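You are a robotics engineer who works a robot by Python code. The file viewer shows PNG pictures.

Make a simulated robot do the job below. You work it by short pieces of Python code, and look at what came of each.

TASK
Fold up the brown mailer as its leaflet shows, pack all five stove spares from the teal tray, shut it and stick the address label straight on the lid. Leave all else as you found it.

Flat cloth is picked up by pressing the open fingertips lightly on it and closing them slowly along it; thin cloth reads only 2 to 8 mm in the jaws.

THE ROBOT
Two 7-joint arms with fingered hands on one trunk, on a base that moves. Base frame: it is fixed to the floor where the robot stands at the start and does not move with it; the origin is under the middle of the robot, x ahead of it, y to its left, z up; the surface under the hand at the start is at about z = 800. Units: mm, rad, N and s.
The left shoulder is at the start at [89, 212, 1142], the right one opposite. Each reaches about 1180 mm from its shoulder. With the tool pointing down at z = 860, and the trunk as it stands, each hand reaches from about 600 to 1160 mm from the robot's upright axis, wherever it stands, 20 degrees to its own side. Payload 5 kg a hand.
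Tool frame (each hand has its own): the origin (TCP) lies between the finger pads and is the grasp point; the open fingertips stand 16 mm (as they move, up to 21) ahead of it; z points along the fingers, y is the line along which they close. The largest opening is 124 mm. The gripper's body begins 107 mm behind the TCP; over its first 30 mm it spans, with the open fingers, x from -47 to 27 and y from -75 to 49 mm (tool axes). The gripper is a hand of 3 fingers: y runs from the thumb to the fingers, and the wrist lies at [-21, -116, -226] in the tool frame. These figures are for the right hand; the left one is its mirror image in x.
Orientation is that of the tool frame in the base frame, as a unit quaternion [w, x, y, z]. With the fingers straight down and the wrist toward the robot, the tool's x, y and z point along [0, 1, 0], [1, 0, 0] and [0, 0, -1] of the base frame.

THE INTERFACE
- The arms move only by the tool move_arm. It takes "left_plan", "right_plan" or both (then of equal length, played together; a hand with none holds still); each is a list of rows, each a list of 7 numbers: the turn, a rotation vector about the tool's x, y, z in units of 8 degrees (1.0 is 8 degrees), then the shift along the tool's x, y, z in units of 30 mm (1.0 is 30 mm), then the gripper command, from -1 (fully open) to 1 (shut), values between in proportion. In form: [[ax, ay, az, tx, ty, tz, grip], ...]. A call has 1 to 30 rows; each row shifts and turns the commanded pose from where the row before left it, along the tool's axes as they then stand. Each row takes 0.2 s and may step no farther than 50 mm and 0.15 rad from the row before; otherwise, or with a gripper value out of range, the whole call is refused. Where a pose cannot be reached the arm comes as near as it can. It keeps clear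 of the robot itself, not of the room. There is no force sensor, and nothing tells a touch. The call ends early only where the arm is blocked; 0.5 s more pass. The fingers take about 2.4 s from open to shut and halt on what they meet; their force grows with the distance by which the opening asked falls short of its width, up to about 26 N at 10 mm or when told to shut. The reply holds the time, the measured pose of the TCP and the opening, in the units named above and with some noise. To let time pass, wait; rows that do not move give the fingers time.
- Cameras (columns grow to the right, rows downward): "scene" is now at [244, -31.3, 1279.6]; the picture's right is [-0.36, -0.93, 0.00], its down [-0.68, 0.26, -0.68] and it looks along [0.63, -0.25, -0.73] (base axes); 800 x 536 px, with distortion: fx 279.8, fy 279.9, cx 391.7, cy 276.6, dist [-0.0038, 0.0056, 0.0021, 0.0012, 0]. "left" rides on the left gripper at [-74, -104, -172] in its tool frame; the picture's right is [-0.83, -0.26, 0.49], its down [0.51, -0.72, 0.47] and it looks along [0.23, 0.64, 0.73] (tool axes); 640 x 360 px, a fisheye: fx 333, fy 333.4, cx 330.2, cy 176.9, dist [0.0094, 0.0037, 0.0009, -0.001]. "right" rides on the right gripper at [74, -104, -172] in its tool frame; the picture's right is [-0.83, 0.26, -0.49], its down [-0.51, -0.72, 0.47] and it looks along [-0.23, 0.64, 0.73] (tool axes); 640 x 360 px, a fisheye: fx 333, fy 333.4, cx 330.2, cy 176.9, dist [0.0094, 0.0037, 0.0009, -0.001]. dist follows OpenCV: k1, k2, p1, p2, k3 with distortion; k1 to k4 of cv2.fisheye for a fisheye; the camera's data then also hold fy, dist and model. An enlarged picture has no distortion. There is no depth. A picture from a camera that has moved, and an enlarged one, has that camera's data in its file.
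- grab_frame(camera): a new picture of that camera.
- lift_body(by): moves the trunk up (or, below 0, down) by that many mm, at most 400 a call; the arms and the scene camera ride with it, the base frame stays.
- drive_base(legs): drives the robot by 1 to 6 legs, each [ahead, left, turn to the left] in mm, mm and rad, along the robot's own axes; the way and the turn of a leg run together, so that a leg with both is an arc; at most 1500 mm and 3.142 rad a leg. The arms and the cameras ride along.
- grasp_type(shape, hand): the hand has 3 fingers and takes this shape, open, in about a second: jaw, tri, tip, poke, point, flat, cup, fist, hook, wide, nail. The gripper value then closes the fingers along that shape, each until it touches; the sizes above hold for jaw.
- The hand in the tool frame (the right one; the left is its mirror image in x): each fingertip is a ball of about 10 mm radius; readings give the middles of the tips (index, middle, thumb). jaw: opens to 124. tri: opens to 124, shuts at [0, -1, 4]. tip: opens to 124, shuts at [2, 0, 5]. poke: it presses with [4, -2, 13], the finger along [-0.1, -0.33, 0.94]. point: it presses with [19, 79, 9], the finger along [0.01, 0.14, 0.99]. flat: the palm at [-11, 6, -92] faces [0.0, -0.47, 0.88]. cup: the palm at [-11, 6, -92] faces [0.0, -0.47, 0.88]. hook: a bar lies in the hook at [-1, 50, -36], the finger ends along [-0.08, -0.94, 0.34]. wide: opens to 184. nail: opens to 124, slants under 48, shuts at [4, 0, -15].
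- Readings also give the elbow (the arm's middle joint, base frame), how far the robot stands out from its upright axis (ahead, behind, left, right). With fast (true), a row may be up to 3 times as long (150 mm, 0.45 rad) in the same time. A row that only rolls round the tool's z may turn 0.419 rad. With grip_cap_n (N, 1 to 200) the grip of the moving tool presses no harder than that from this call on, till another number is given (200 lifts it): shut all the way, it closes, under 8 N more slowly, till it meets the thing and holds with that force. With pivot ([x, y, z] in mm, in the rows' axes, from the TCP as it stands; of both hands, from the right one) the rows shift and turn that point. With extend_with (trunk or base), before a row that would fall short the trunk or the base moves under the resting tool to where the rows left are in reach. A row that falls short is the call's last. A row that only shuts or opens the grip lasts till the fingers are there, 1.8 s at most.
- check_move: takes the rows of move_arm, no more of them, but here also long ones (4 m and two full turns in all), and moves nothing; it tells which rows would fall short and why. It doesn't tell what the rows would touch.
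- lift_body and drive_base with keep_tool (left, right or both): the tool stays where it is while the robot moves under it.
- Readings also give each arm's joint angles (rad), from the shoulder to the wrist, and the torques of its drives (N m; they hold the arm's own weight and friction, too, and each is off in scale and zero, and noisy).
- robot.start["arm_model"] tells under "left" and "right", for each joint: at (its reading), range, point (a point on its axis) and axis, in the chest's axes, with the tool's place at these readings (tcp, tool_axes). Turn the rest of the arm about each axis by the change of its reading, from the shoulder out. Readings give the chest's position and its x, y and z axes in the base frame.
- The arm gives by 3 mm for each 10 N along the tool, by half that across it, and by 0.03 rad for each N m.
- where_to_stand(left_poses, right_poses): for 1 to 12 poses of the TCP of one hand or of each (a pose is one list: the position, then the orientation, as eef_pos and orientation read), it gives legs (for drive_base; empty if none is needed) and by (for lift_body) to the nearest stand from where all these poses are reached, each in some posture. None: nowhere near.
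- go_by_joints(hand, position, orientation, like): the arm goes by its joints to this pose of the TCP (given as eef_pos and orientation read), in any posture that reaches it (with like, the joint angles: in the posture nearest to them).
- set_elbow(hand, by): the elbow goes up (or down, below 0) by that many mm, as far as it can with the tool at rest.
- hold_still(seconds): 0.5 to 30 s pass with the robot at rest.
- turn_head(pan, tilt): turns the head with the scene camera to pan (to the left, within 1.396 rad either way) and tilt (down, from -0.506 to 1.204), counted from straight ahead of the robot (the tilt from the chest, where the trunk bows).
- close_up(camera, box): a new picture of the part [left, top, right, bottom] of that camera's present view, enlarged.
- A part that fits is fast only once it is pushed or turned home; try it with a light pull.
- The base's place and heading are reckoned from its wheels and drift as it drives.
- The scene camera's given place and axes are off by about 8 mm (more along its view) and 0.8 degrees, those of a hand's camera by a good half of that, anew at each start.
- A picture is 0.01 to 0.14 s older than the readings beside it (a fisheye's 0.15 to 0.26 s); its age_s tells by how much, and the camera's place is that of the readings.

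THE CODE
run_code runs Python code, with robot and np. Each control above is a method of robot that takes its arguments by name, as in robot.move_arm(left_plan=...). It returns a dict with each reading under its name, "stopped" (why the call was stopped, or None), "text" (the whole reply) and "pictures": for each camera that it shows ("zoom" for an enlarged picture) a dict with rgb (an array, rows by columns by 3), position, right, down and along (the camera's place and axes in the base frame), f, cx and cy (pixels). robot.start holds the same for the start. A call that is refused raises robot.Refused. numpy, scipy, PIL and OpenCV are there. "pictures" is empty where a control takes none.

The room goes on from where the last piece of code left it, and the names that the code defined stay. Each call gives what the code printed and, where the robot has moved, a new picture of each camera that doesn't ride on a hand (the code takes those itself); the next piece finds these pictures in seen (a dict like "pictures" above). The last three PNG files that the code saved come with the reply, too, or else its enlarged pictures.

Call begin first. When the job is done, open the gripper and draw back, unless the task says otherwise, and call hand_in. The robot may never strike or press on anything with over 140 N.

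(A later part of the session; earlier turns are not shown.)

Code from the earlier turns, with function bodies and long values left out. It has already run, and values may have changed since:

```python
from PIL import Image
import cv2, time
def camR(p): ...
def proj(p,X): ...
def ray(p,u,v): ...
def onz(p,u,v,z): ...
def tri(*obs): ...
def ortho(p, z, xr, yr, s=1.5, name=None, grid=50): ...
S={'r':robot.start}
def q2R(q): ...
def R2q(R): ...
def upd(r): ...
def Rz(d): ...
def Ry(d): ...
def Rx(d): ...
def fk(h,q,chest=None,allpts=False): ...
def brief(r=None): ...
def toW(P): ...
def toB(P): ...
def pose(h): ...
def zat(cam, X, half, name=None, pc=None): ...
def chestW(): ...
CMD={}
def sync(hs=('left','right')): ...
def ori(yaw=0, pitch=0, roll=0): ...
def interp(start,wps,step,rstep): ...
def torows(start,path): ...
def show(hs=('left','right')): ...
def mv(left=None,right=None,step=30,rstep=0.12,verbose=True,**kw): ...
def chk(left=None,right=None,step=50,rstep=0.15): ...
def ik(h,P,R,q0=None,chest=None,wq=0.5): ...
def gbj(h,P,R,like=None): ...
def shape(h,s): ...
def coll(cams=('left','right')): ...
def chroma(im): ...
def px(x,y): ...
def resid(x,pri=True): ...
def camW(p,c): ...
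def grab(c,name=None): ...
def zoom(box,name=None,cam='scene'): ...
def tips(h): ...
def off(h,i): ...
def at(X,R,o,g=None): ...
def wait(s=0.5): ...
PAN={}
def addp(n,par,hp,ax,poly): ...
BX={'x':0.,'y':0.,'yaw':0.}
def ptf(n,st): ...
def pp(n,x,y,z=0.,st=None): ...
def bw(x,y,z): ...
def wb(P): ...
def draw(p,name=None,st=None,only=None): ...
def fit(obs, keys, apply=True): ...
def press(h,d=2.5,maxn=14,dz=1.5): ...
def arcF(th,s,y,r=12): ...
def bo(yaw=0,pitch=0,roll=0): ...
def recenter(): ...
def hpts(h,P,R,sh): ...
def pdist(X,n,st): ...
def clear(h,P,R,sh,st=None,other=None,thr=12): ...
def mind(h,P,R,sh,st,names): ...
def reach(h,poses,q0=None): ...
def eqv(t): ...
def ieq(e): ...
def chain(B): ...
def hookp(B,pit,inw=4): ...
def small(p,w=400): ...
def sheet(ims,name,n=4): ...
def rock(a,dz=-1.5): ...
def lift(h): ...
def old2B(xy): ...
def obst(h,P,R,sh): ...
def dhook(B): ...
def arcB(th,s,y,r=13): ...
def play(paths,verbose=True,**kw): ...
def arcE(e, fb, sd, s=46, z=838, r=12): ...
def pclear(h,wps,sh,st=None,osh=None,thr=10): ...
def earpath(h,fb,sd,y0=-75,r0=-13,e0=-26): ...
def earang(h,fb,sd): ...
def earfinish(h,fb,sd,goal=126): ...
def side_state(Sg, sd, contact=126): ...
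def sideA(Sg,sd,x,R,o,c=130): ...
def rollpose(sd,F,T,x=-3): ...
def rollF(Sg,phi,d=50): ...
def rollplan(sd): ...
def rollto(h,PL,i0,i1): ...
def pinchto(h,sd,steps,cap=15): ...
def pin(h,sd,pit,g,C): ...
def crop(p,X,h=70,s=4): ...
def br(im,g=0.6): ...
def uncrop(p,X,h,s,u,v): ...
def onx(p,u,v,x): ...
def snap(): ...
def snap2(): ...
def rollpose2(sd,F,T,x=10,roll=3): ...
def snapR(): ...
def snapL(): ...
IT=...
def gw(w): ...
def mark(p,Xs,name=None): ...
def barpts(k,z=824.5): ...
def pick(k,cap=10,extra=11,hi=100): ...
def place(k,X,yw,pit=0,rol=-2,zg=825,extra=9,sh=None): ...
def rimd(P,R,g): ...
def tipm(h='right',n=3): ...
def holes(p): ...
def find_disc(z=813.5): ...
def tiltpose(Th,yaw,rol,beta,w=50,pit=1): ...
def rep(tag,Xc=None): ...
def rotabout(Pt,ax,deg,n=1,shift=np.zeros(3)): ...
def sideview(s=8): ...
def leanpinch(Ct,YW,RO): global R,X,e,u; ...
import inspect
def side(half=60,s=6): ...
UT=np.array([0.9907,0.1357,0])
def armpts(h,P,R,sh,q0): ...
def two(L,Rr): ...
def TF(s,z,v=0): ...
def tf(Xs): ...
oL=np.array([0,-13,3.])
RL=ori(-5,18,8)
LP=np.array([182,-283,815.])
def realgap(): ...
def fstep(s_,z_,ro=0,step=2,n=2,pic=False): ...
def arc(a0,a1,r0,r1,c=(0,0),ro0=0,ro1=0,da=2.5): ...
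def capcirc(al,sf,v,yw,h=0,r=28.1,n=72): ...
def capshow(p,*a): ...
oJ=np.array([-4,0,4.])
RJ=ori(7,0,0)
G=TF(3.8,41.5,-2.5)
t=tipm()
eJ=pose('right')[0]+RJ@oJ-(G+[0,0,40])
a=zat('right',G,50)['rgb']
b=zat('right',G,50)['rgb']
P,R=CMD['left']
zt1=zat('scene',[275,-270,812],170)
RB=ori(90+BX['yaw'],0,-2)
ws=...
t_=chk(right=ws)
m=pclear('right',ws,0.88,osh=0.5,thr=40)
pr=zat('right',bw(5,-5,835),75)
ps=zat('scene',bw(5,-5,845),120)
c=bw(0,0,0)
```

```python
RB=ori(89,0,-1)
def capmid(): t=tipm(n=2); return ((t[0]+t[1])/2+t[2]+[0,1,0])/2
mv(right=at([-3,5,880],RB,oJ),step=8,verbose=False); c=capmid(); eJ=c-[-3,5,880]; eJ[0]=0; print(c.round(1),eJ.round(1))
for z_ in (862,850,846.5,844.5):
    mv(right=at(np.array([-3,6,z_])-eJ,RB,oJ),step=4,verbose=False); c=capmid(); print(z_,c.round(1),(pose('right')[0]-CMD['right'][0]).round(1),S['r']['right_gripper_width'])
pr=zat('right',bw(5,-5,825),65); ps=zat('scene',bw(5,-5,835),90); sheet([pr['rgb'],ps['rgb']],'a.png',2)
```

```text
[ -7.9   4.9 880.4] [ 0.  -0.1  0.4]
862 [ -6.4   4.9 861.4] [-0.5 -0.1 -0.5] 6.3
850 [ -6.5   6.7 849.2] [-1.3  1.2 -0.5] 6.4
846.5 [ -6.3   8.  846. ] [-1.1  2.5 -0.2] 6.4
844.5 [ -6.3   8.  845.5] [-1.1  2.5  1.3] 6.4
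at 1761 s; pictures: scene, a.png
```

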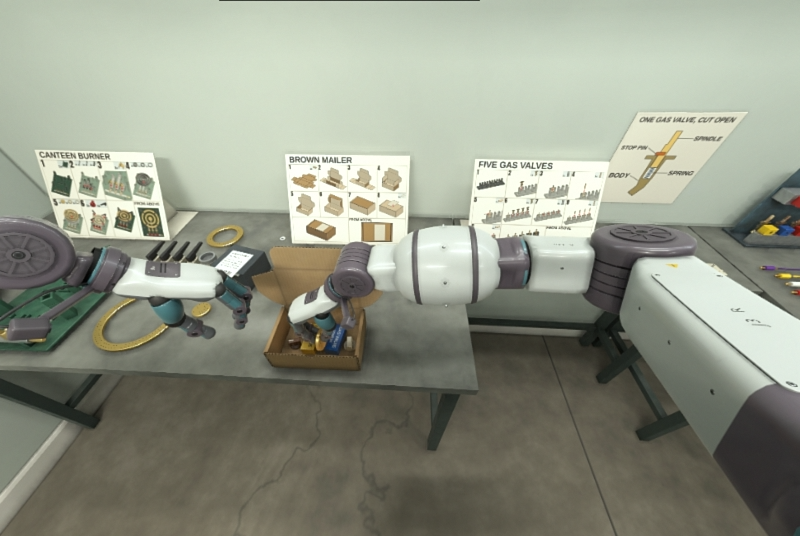

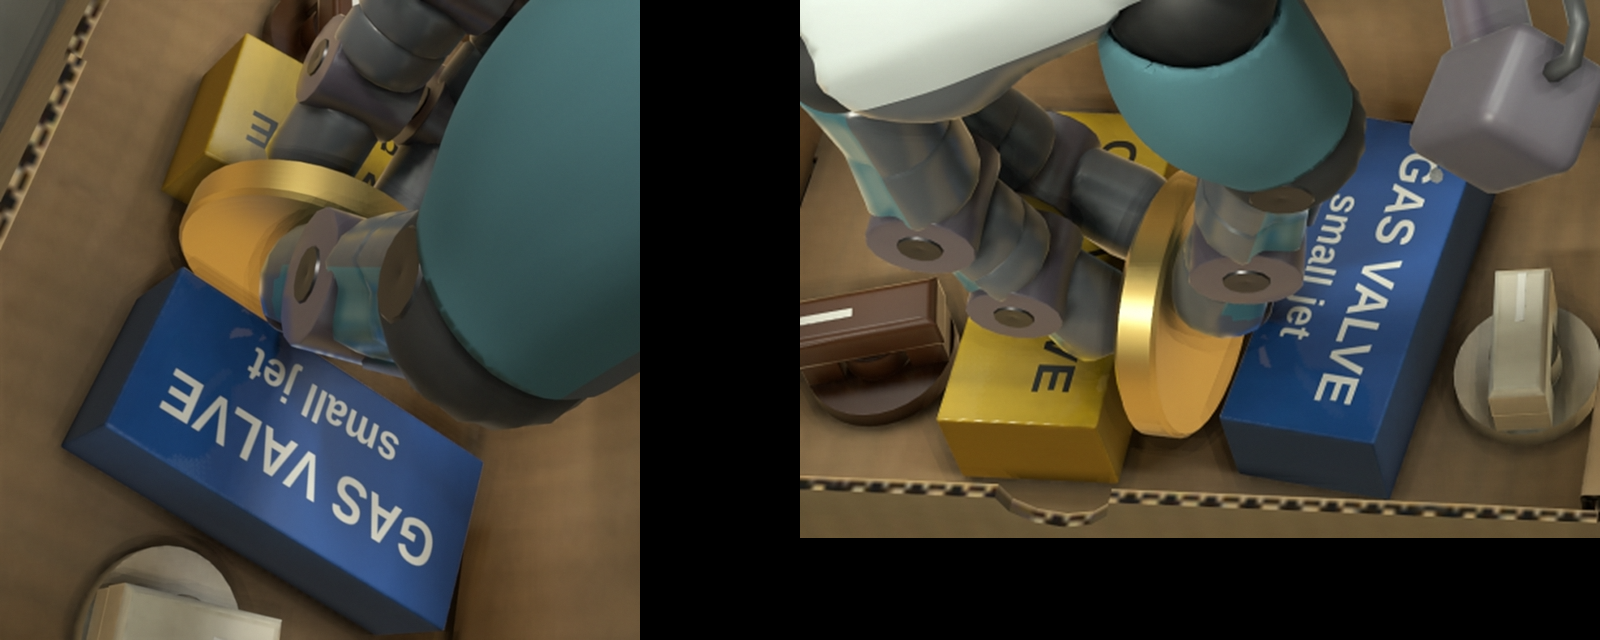

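```python
w_=rotabout(np.array([-3,1,803.]),[1,0,0],12,6); print(clear('right',w_[-1][0],w_[-1][1],gw(66),thr=25))
mv(right=w_,verbose=False); wait(.5); print(tips('right').round(1).tolist())
for ww in (12,18,24,32,42,54,66): mv(right=(None,None,gw(ww)),verbose=False)
wait(.6); a=zat('scene',bw(5,-5,835),90)['rgb']; print(tips('right').round(1).tolist())
P,R=CMD['right']; mv(right=(P+[0,-4,28],R),step=5,verbose=False); b=zat('scene',bw(5,-5,835),90)['rgb']
mv(right=[(P+[-12,-15,100],R,None),(np.array([-50,-230,970.]),ori(80,5,0),gw(40))],step=15,verbose=False,grip_cap_n=200)
c=zat('scene',bw(5,-5,835),130)['rgb']; sheet([a,b,c],'a.png',2)
```

```text
base/t2:23 eFr/t1:23 eFr/t2:23 Ir/t1:24 Ur/t1:24 table/t2:26
[[-15.3, 9.3, 845.4], [8.7, 8.4, 847.0], [-8.8, -15.7, 842.4]]
[[-16.0, 37.7, 853.6], [8.6, 36.7, 853.4], [-8.7, -50.0, 836.9]]
at 1776 s; pictures: scene, a.png
```

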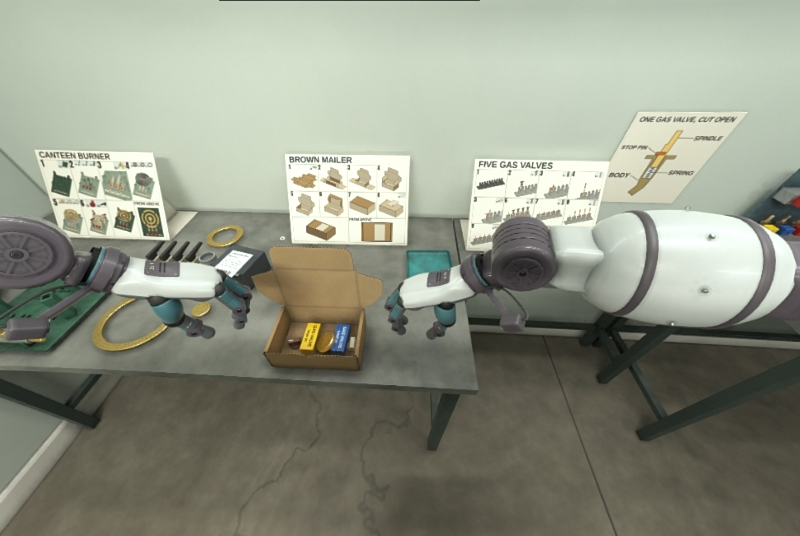

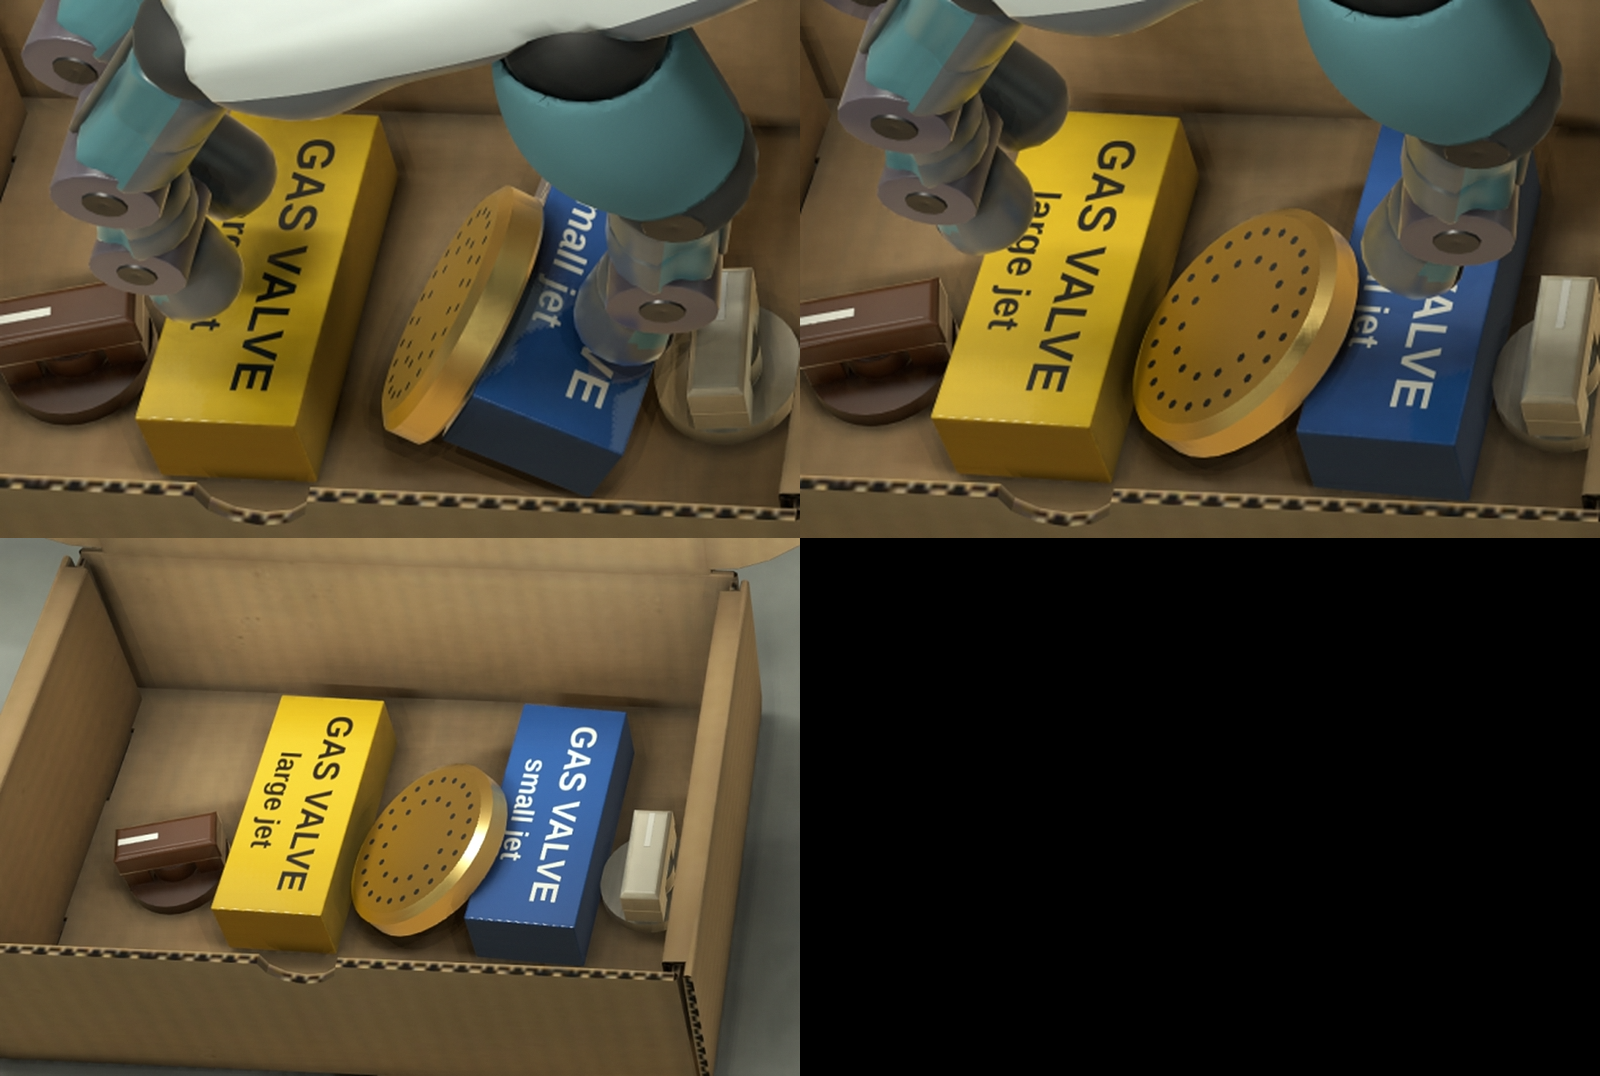

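```python
mv(right=(np.array([-45,-40,960.]),ori(85,5,0),None),step=20,verbose=False); wait(.5)
pr=zat('right',bw(0,-60,820),90); Image.fromarray(pr['rgb']).save('a.png')
c=bw(0,0,0); ps=zat('scene',bw(0,-50,830),100)
sheet([ortho(pr,807,(c[0]-70,c[0]+70),(c[1]-115,c[1]+30),4.5,grid=20),ortho(ps,807,(c[0]-70,c[0]+70),(c[1]-115,c[1]+30),4.5,grid=20)],'c.png',2)
for n in ('lid','T','Dl','Dr','B','F','base','Ir','Ur'): print(n,PAN[n])
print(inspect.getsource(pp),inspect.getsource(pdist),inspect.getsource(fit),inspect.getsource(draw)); print(BX, IT)
```

```text
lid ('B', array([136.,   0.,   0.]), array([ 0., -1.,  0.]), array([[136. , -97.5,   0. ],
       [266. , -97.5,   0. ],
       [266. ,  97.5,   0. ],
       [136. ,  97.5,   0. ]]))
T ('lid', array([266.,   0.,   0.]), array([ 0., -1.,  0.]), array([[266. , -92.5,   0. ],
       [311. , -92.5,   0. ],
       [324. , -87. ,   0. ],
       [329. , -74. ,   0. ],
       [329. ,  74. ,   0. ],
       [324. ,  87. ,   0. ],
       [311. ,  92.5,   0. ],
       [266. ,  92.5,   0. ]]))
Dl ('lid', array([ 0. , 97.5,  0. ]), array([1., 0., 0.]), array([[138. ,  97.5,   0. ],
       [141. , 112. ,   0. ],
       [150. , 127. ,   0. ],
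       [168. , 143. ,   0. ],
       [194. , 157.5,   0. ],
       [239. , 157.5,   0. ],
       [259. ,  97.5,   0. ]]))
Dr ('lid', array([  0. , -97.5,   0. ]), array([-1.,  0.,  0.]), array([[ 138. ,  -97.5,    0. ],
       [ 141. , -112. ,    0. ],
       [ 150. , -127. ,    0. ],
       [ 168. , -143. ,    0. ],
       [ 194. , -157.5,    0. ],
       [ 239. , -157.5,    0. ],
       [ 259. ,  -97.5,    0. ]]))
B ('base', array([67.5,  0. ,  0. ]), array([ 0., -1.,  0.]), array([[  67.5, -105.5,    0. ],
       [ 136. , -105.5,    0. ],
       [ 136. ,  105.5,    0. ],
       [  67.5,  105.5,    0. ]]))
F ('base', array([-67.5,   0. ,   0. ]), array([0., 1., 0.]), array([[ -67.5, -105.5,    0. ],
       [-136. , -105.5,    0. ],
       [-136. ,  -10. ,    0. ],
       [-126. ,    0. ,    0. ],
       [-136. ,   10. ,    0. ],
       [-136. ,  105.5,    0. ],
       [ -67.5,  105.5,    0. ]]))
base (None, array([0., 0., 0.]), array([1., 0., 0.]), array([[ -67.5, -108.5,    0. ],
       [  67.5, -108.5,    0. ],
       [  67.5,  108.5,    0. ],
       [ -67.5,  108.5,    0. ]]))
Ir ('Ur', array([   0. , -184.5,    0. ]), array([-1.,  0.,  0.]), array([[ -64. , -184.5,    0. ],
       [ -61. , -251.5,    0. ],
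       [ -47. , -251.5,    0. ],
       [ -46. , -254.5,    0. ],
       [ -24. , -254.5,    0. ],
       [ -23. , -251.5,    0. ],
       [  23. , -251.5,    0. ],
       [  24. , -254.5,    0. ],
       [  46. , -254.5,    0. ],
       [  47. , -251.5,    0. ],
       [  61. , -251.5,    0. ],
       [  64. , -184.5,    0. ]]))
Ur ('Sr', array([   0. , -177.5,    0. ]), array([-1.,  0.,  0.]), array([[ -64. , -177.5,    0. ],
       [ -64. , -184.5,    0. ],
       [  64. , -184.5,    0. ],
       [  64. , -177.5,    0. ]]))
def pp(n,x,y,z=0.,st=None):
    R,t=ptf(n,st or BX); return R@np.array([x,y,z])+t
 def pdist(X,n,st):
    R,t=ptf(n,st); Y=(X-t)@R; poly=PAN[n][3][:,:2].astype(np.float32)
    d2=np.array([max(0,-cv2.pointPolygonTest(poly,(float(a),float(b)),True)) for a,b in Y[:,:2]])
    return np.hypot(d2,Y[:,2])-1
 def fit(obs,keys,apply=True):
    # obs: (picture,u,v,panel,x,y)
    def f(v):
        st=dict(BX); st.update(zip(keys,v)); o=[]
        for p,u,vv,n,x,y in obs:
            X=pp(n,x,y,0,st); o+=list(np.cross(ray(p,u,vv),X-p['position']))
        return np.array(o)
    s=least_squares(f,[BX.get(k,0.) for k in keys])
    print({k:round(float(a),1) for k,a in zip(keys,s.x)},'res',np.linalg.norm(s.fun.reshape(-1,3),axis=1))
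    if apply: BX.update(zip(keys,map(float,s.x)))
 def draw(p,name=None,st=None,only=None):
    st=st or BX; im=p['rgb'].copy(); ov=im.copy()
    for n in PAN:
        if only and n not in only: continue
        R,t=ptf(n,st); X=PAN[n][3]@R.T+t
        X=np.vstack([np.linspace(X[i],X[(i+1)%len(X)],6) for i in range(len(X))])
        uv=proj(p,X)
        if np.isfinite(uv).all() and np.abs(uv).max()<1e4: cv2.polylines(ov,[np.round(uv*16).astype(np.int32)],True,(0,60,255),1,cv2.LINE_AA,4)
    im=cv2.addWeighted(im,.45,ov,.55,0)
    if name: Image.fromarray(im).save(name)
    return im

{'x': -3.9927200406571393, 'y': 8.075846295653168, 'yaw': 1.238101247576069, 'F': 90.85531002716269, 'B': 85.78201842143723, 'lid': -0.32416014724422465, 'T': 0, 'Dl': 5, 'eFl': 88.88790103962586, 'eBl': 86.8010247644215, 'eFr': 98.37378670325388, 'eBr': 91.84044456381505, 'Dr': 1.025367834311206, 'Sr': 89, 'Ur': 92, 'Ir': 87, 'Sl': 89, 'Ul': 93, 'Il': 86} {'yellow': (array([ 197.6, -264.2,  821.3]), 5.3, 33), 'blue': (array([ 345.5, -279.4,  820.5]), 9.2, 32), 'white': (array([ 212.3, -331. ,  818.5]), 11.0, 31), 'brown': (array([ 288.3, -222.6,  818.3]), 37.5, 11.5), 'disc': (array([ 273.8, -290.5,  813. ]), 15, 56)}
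at 1779 s; pictures: scene, a.png, c.png
```

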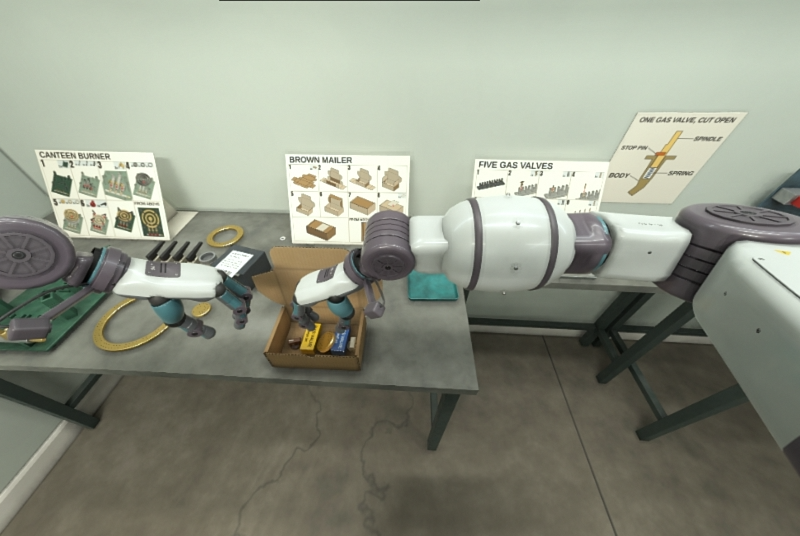

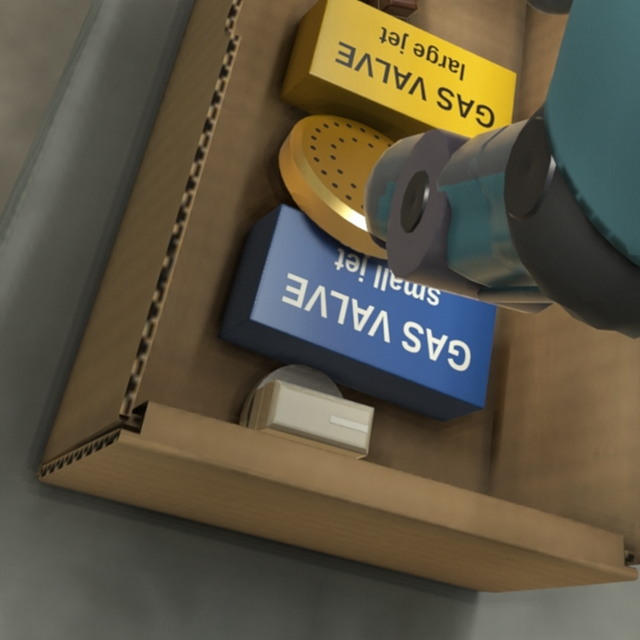

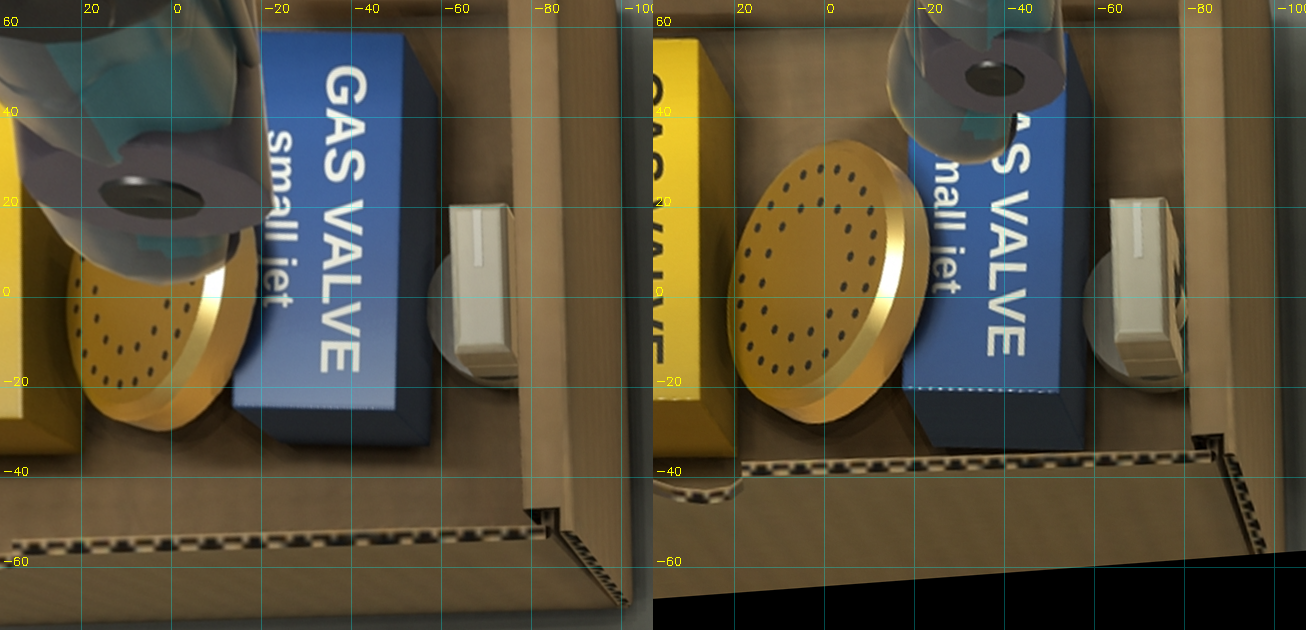

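```python
mv(right=(np.array([-30,-330,1020.]),ori(70,5,0),None),step=25,verbose=False)
r=upd(robot.drive_base(legs=[[-55,195,0]])); print(r['stopped'],r['robot x, y, heading'])
wait(1); sync(['left','right']); print(CMD['left'][0],CMD['right'][0],chestW()[0])
mv(right=(np.array([-100,-300,1020.]),ori(65,5,0),None),left=(np.array([-110,310,1020.]),ori(-65,5,0),None),step=25,verbose=False)
zb1=zat('scene',[20,8,920],260); draw(zb1,'a.png'); Image.fromarray(zb1['rgb']).save('b.png')
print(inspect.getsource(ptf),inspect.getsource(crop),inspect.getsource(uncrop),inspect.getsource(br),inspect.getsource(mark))
```

```text
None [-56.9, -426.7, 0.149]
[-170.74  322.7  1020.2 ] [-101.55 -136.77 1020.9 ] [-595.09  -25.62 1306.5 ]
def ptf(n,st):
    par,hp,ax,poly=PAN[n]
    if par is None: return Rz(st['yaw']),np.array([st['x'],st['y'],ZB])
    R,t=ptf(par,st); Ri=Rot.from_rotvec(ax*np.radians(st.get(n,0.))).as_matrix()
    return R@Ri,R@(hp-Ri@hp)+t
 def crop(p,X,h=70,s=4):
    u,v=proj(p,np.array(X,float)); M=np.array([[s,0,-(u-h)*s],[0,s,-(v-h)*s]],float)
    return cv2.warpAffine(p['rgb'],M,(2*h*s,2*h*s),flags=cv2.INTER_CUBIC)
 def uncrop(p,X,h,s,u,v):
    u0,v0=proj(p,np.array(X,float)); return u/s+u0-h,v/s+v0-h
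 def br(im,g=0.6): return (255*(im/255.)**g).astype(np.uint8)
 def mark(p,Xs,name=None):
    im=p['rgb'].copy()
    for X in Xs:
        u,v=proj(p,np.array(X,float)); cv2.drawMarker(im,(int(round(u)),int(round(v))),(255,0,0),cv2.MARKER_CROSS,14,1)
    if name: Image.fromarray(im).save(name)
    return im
at 1788 s; pictures: scene, a.png, b.png
```

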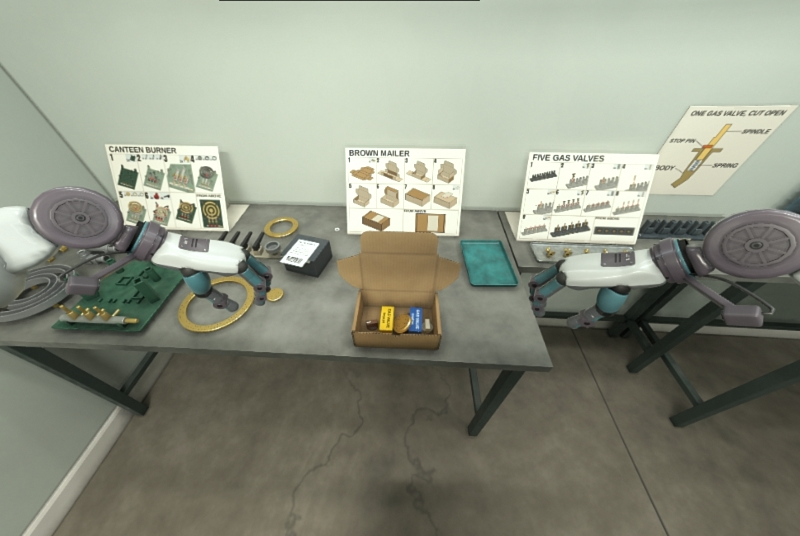

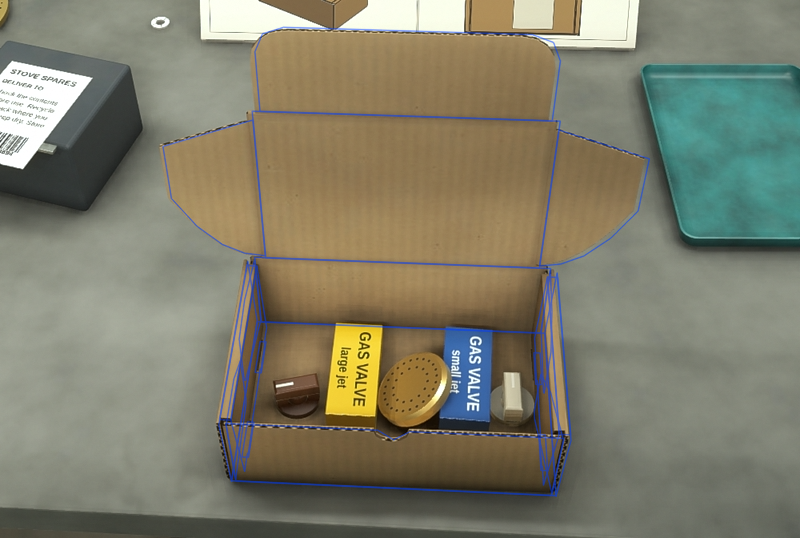

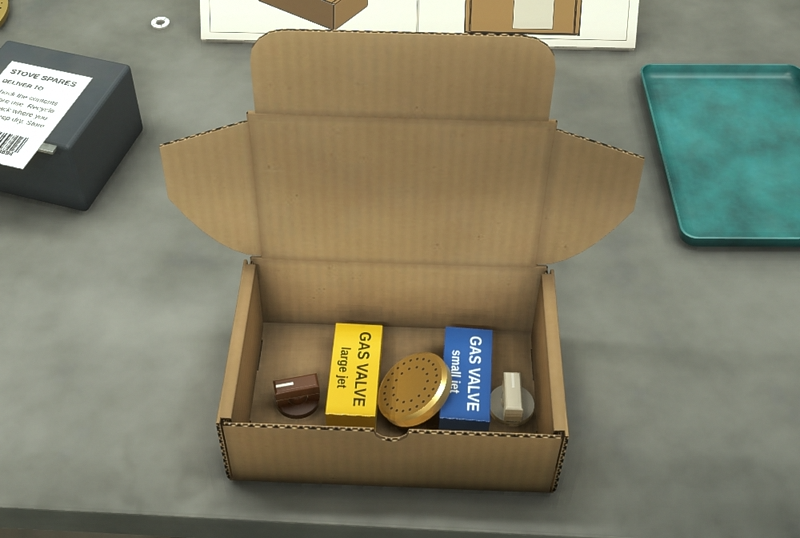

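```python
ps=grab('scene'); zoom([340,170,470,240],'a.png','scene')
RH=ori(0,0,-80); oLJ=np.array([3,0,4.])
GL=pp('lid',136+105,82)
print(GL)
for d in (130,0):
    w_=at(GL+[0,d,d*0.17],RH,oLJ); reach('left',[w_],S['r']['left_joint angles']); print('   ',clear('left',w_[0],w_[1],gw(40),thr=15),obst('left',w_[0],w_[1],gw(40)))
def itip(h,w): return np.array([8.3*(1 if h=='right' else -1),(w+21)/2-0.5,4.7])
def tuckw(tau,y=55,w=50,pit=None):
    st=dict(BX); st['T']=tau; pit=tau*0.25 if pit is None else pit
    return at(pp('T',266+53-9*np.radians(tau-pit),y,-10.5,st),ori(25,pit,0),itip('right',w),gw(w)),st
for tau in (0,30,60,98):
    w_,st=tuckw(tau); reach('right',[w_],S['r']['right_joint angles']); L=at(GL,RH,oLJ); print('   ',clear('right',w_[0],w_[1],gw(50),st,(L[0],L[1],0.95),thr=10),'| left',clear('left',L[0],L[1],0.95,st,thr=8))
```

```text
[ 75.07  91.8  974.98]
[  75.  225. 1001.] e 0.0 [ 1.03  1.05 -0.94  1.66  2.71 -0.49 -0.18] elb [-449.  600. 1103.] wr [ -41.  451. 1019.]
    table/wrist:167 
[ 75.  95. 979.] e 0.0 [ 1.08  0.91 -1.06  1.75  2.54 -0.26 -0.06] elb [-405.  563. 1069.] wr [-41. 321. 997.]
    lid/i2:15 table/wrist:145 
[  64.   43. 1057.] e 0.0 [ 1.77  0.63 -1.4   1.97  0.93 -1.33  1.01] elb [-137. -453. 1234.] wr [ -32.  -25. 1282.]
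    T/i1:-6 T/i2:-6 T/m2:6 other:i1/i2:48 table/i2:242 | left lid/i2:-4 lid/m2:-4 lid/t2:-2 lid/i1:0 Dl/i1:2 Dl/i2:2 Dl/m2:2 T/i1:2 T/i2:2 Dl/t2:4 Dl/t1:8 table/wrist:145
[  37.   42. 1049.] e 0.0 [ 1.62  0.66 -1.3   2.11  0.72 -1.36  1.06] elb [-157. -468. 1181.] wr [ -84.  -38. 1258.]
    T/i2:-3 T/i1:-1 T/m2:5 other:i2/i2:50 table/t2:231 | left lid/i2:-4 lid/m2:-4 lid/t2:-2 lid/i1:0 Dl/i1:2 Dl/i2:2 Dl/m2:2 T/i1:2 T/i2:2 Dl/t2:4 Dl/t1:8 table/wrist:145
[  18.   42. 1030.] e 0.0 [ 1.43  0.67 -1.21  2.21  0.48 -1.36  1.06] elb [-187. -477. 1117.] wr [-128.  -49. 1218.]
    T/i2:-2 T/m2:3 T/i1:4 other:t2/i2:46 table/t2:208 | left lid/i2:-4 lid/m2:-4 lid/t2:-2 lid/i1:0 Dl/i1:2 Dl/i2:2 Dl/m2:2 T/i1:2 T/i2:2 Dl/t2:4 Dl/t1:8 table/wrist:145
[  9.  42. 998.] e 0.0 [ 1.16  0.66 -1.08  2.27  0.17 -1.28  1.  ] elb [-244. -479. 1031.] wr [-163.  -61. 1155.]
    T/m2:-2 T/i2:-1 T/i1:8 other:t2/i2:32 table/t2:170 | left lid/i2:-4 lid/m2:-4 lid/t2:-2 lid/i1:0 Dl/i1:2 Dl/i2:2 Dl/m2:2 T/i1:2 T/i2:2 Dl/t2:4 T/t2:5 T/t1:6 Dl/t1:8 table/wrist:145
at 1788 s; pictures: a.png
```

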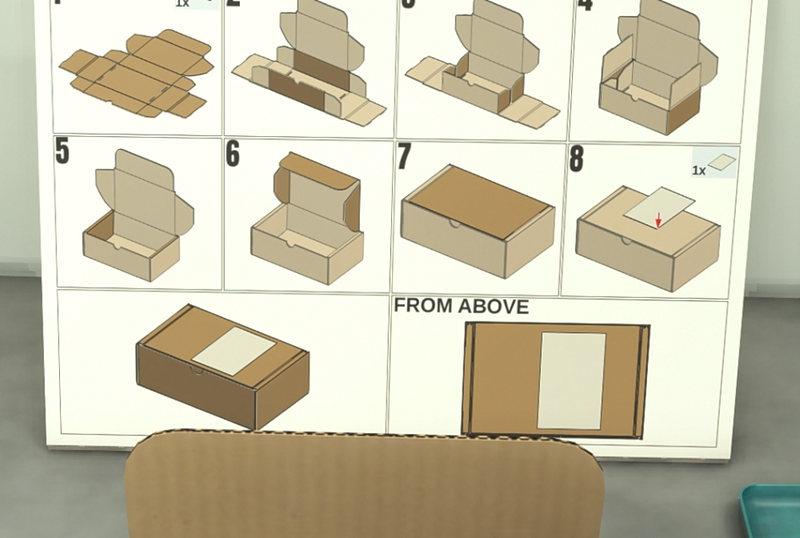

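```python
def lidR(st=None):
    R,t=ptf('lid',st or BX); return np.c_[-R[:,2],R[:,1],R[:,0]]   # x: outer normal, y: left, z: along the lid
RH=lidR()@ori(0,0,-72); GL=pp('lid',136+102,83)
wl=[(np.array([-20,290,1020.]),ori(-30,0,-40),gw(50)),at(GL-RH[:,2]*115,RH,oLJ,gw(50))]
wr=[(np.array([-60,-150,1090.]),ori(45,0,0),gw(50)),(np.array([30,-60,1130.]),ori(28,-5,0),gw(50))]
t_=chk(left=wl); t2=chk(right=wr); pclear('left',wl,gw(50),osh=0.2,thr=50); pclear('right',wr,gw(50),osh=0.2,thr=50)
if 'every row' in t_ and 'every row' in t2:
    mv(left=wl,step=25); mv(right=wr,step=25); wait(.5)
pl=zat('left',pp('lid',230,97),110); pr=zat('right',pp('lid',240,-40),150)
sheet([draw(pl),draw(pr)],'a.png',2)
```

```text
every row is in reach
left fingertips at the last pose, as now bent (base frame): [[659.0, -153.0, 1017.0], [656.0, -145.0, 994.0], [606.0, -153.0, 1013.0]]
every row is in reach
right fingertips at the last pose, as now bent (base frame): [[625.0, -393.0, 1123.0], [639.0, -414.0, 1122.0], [579.0, -432.0, 1130.0]]
Dl/m2:47@[  76.  205. 1011.] | table/m2:183@[  76.  205. 1011.] | other:m0/t2:453@[  76.  205. 1011.]
table/t2:210@[ -97. -288. 1026.] | other:m0/i1:308@[  30.  -60. 1130.]
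L P [  76.2  204.8 1012.2] err [ 0.7 -0.3  0.7] aerr [ 0.1  0.1 -0.2] w 49.7 jaw elb [-431.  616. 1156.] q [ 1.26  1.1  -1.17  1.75  2.42 -0.38  0.18]
R P [  29.7  -60.7 1129.2] err [-0.3 -0.7 -0.8] aerr [-0.1  0.3 -0. ] w 49.7 jaw elb [-190. -542. 1308.] q [ 1.98  0.85 -1.45  2.08  1.25 -1.31  0.86]
at 1795 s; pictures: scene, a.png
```

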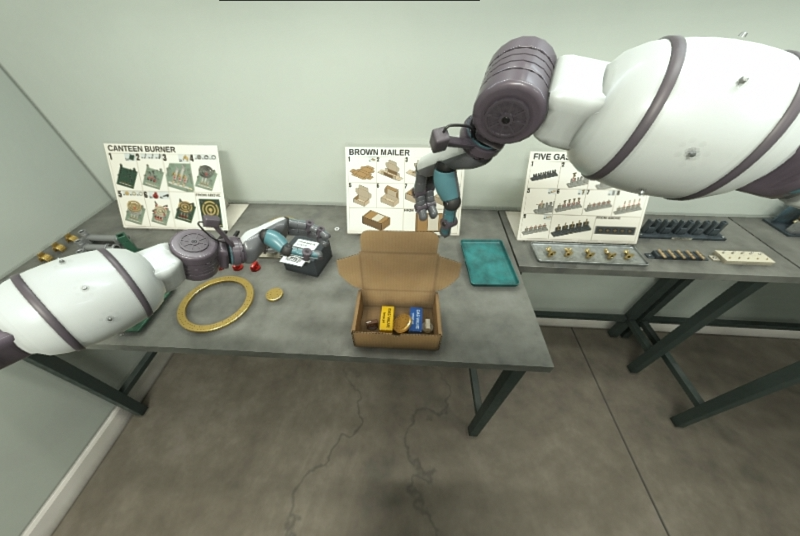

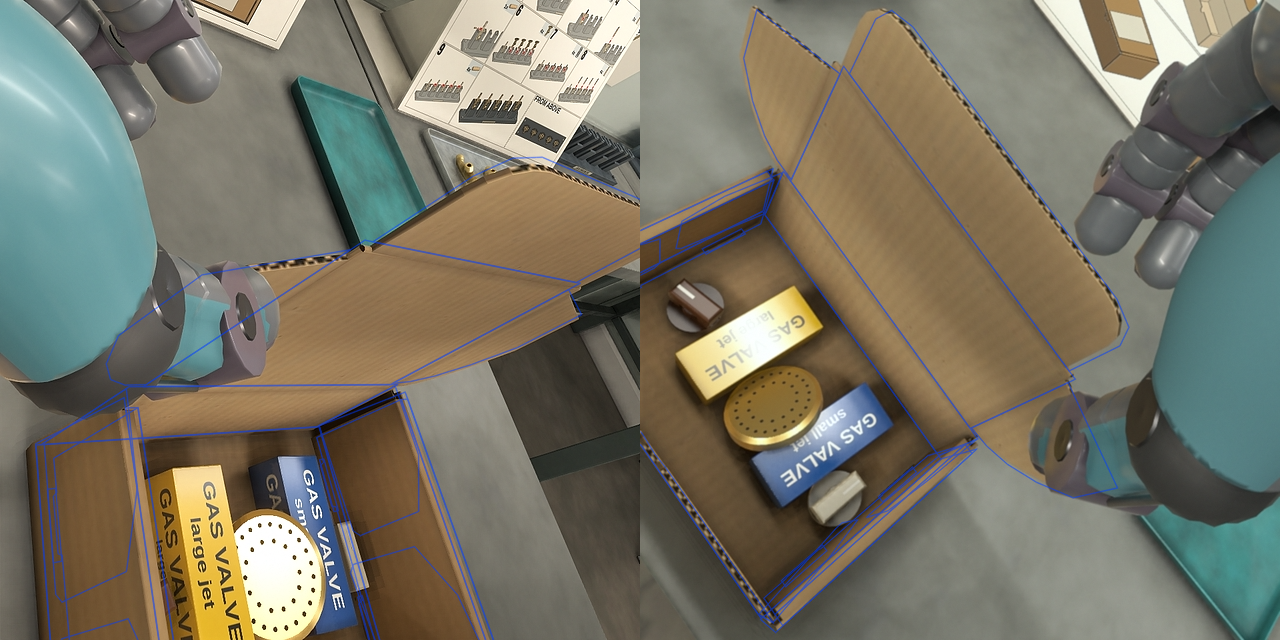

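```python
BX['y']+=1.0; BX['T']=2
GL=pp('lid',136+102,83)-[0.7,0,0]
mv(left=at(GL,RH,oLJ,gw(40)),step=12); wait(.5); print(tips('left').round(1).tolist())
mv(left=(None,None,gw(14)),verbose=False); mv(left=(None,None,1.0),verbose=False,grip_cap_n=200); wait(.8); print(S['r']['left_gripper_width'],tips('left').round(1).tolist())
def tuckw(tau,y=52,w=50,back=0):
    st=dict(BX); st['T']=tau; pit=-10+tau*0.3
    return at(pp('T',266+52-9*np.radians(tau*0.7),y,-10.5-back,st),ori(25,pit,0),itip('right',w),gw(w))
w0=tuckw(2,back=10); wr=[(w0[0]+[0,-15,55],w0[1],None),w0]
chk(right=wr+[tuckw(t) for t in (20,50,75,98)]); mv(right=wr,step=15); wait(.5); print(tips('right').round(1).tolist())
sheet([draw(zat('scene',pp('lid',250,30),170)),draw(zat('left',pp('lid',280,70),90))],'a.png',2)
```

```text
L P [ 74.6  96.2 976.3] err [ 0.3 -0.5  0.2] aerr [ 0.1  0.1 -0.2] w 37.8 jaw elb [-373.  586. 1150.] q [ 1.39  0.98 -1.42  1.81  2.28 -0.15  0.33]
[[104.9, 89.8, 981.3], [103.1, 97.0, 957.9], [43.3, 92.1, 976.9]]
0.0 [[82.4, 87.2, 982.4], [81.9, 95.6, 960.2], [65.2, 92.0, 977.1]]
every row is in reach
right fingertips at the last pose, as now bent (base frame): [[602.0, -293.0, 1007.0], [614.0, -315.0, 1008.0], [548.0, -333.0, 987.0]]
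R P [  76.2   40.4 1060.6] err [ 2.9 -1.2 -0.5] aerr [-0.2 -0.1 -0. ] w 49.7 jaw elb [-123. -434. 1287.] q [ 1.91  0.58 -1.52  1.84  1.16 -1.32  0.95]
[[102.1, 62.3, 1049.8], [113.3, 39.3, 1050.4], [44.6, 25.3, 1063.4]]
at 1805 s; pictures: scene, a.png
```

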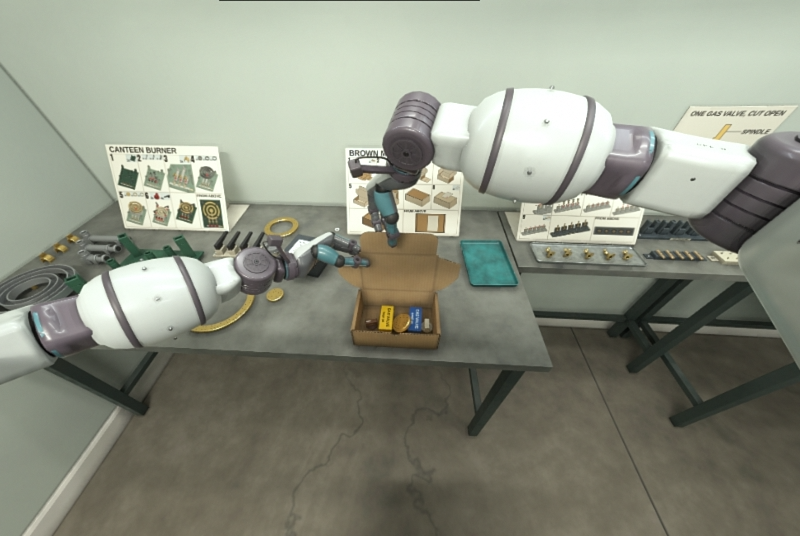

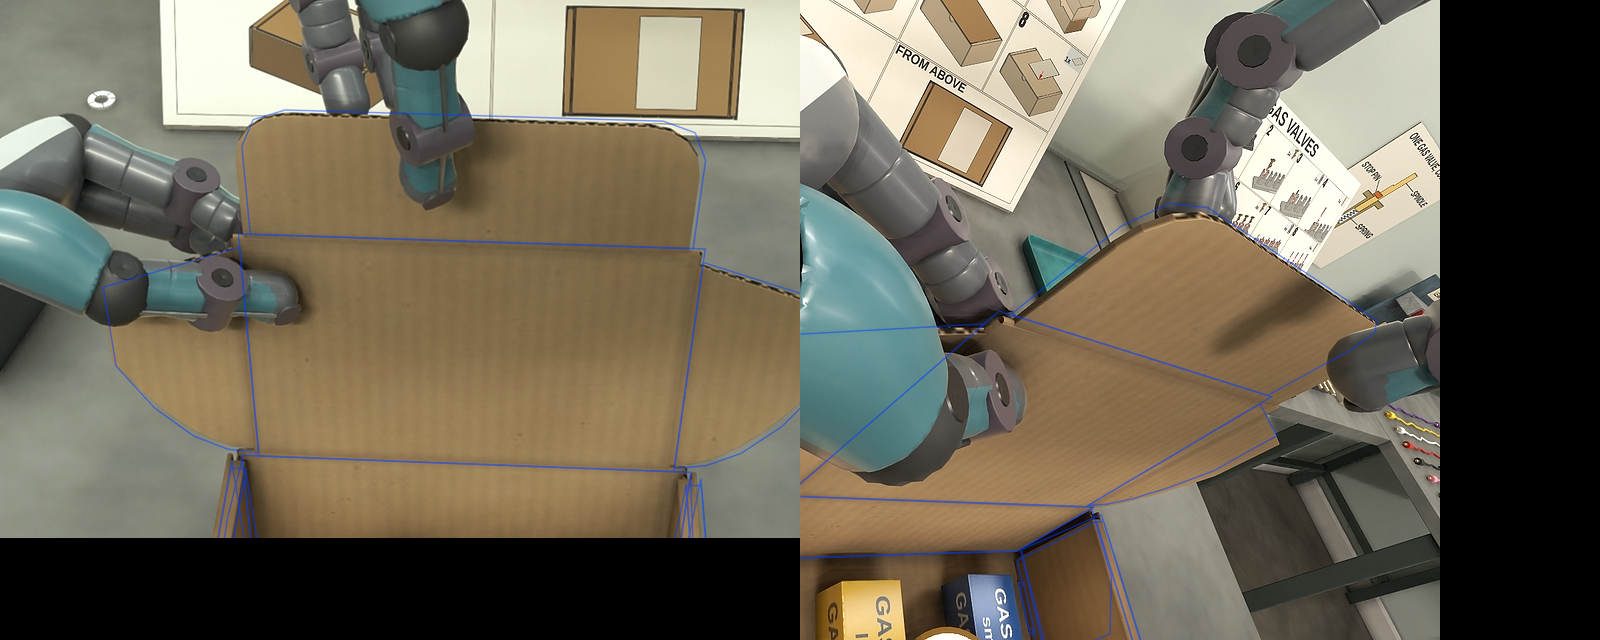

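```python
P,R=CMD['left']; mv(left=(P-[0,0,1.0],R),verbose=False)
ims=[]
def tk(a,b):
    mv(right=[tuckw(t) for t in np.arange(a,b+.1,4)],step=5,verbose=False); wait(.5); BX['T']=b
    print(b,tips('right')[0].round(1),(pose('right')[0]-CMD['right'][0]).round(1),tips('left').round(1).tolist())
    ims.append(draw(zat('scene',pp('lid',220,10),190))); ims.append(draw(zat('left',pp('lid',270,70),100))[50:590])
tk(2,26); tk(30,50); sheet(ims,'a.png',2)
```

```text
26 [  69.    60.  1049.4] [ 0.9 -1.3  0.2] [[78.4, 88.7, 984.6], [80.6, 95.9, 959.7], [62.4, 92.9, 976.7]]
50 [  51.3   60.4 1043.4] [-1.2 -2.1  3.9] [[75.7, 88.5, 981.0], [78.9, 95.7, 960.1], [59.8, 91.7, 975.1]]
at 1810 s; pictures: scene, a.png
```

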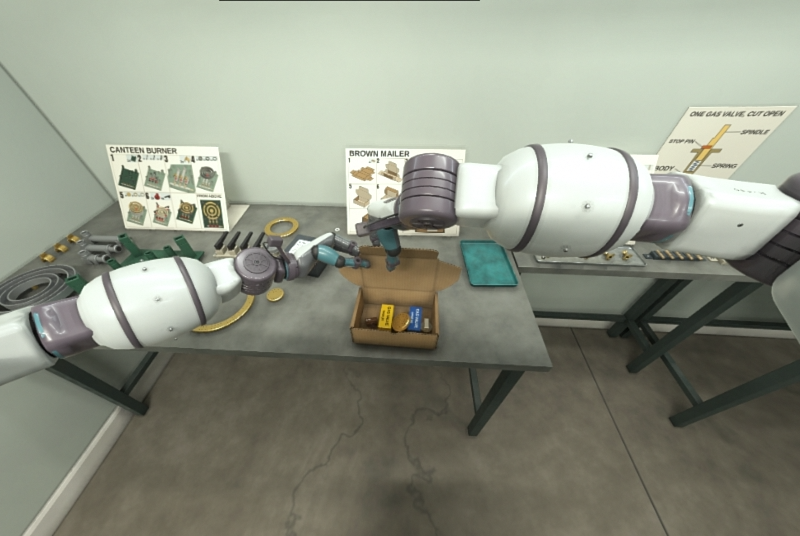

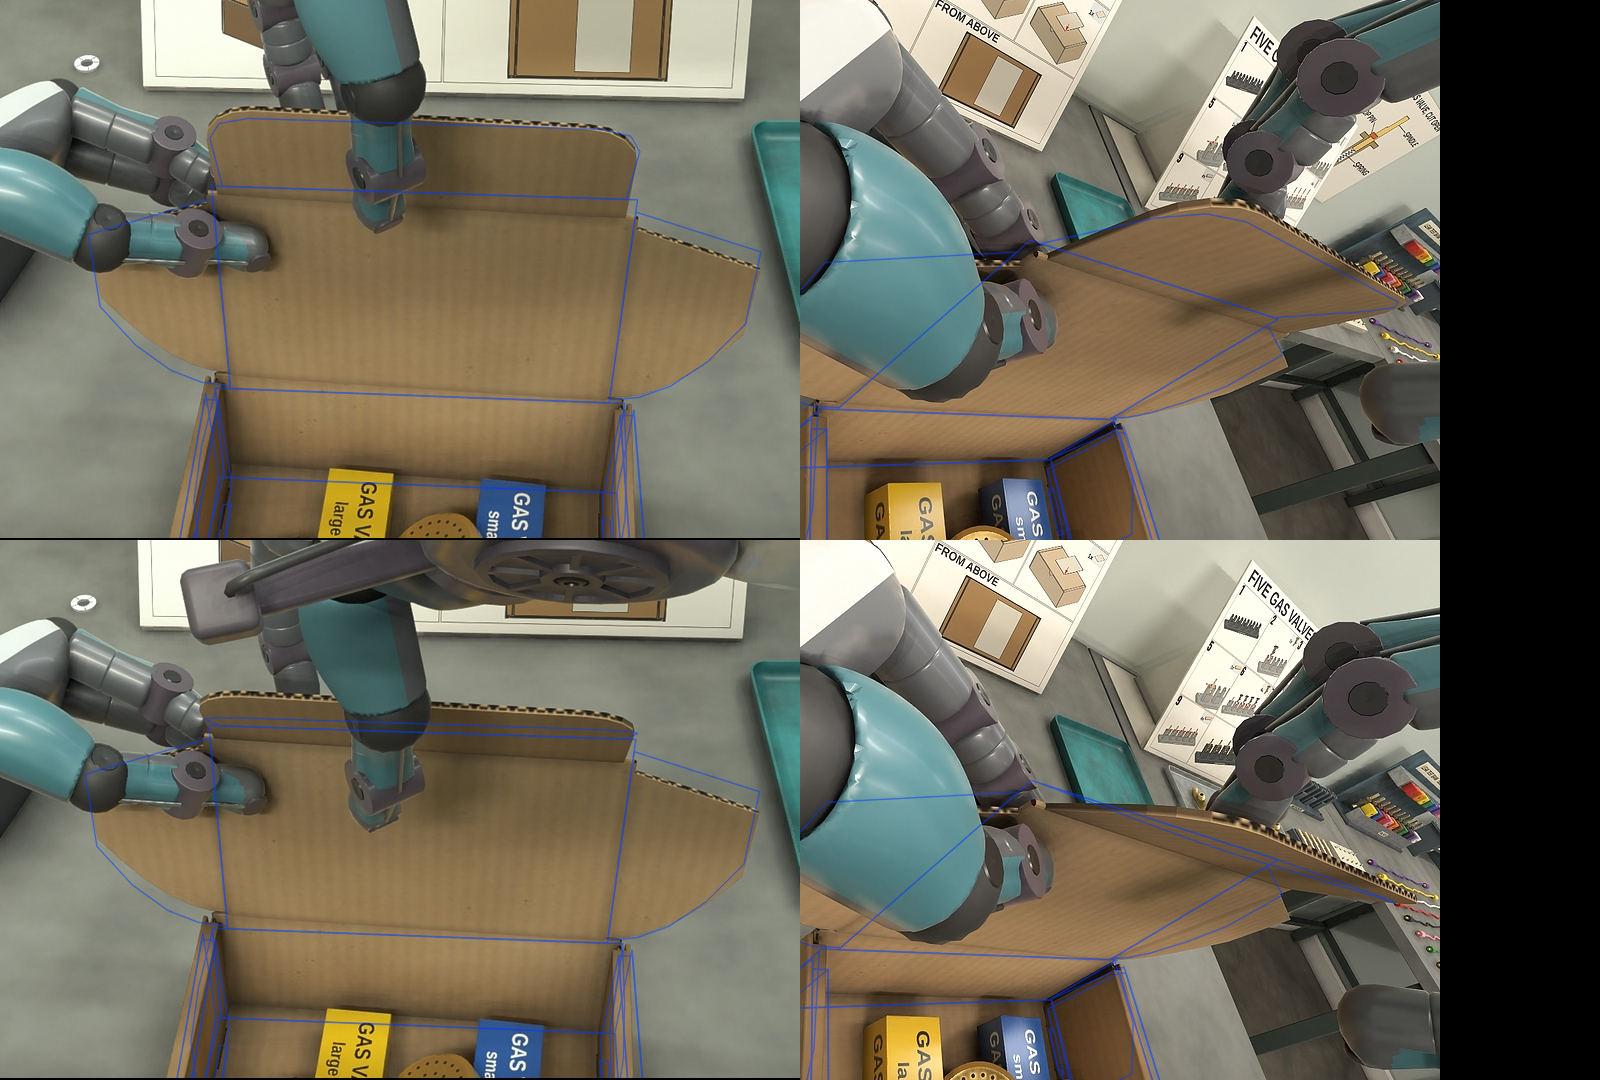

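```python
ps=zat('scene',pp('lid',200,0),230); Image.fromarray(cv2.resize(draw(ps),None,fx=1.75,fy=1.75,interpolation=cv2.INTER_CUBIC)).save('a.png')
pf=zat('scene',bw(-30,0,850),150); Image.fromarray(draw(pf)).save('b.png')
pl=zat('left',pp('lid',270,70),100); Image.fromarray(draw(pl)).save('c.png')
```

```text
at 1810 s; pictures: a.png, b.png, c.png
```

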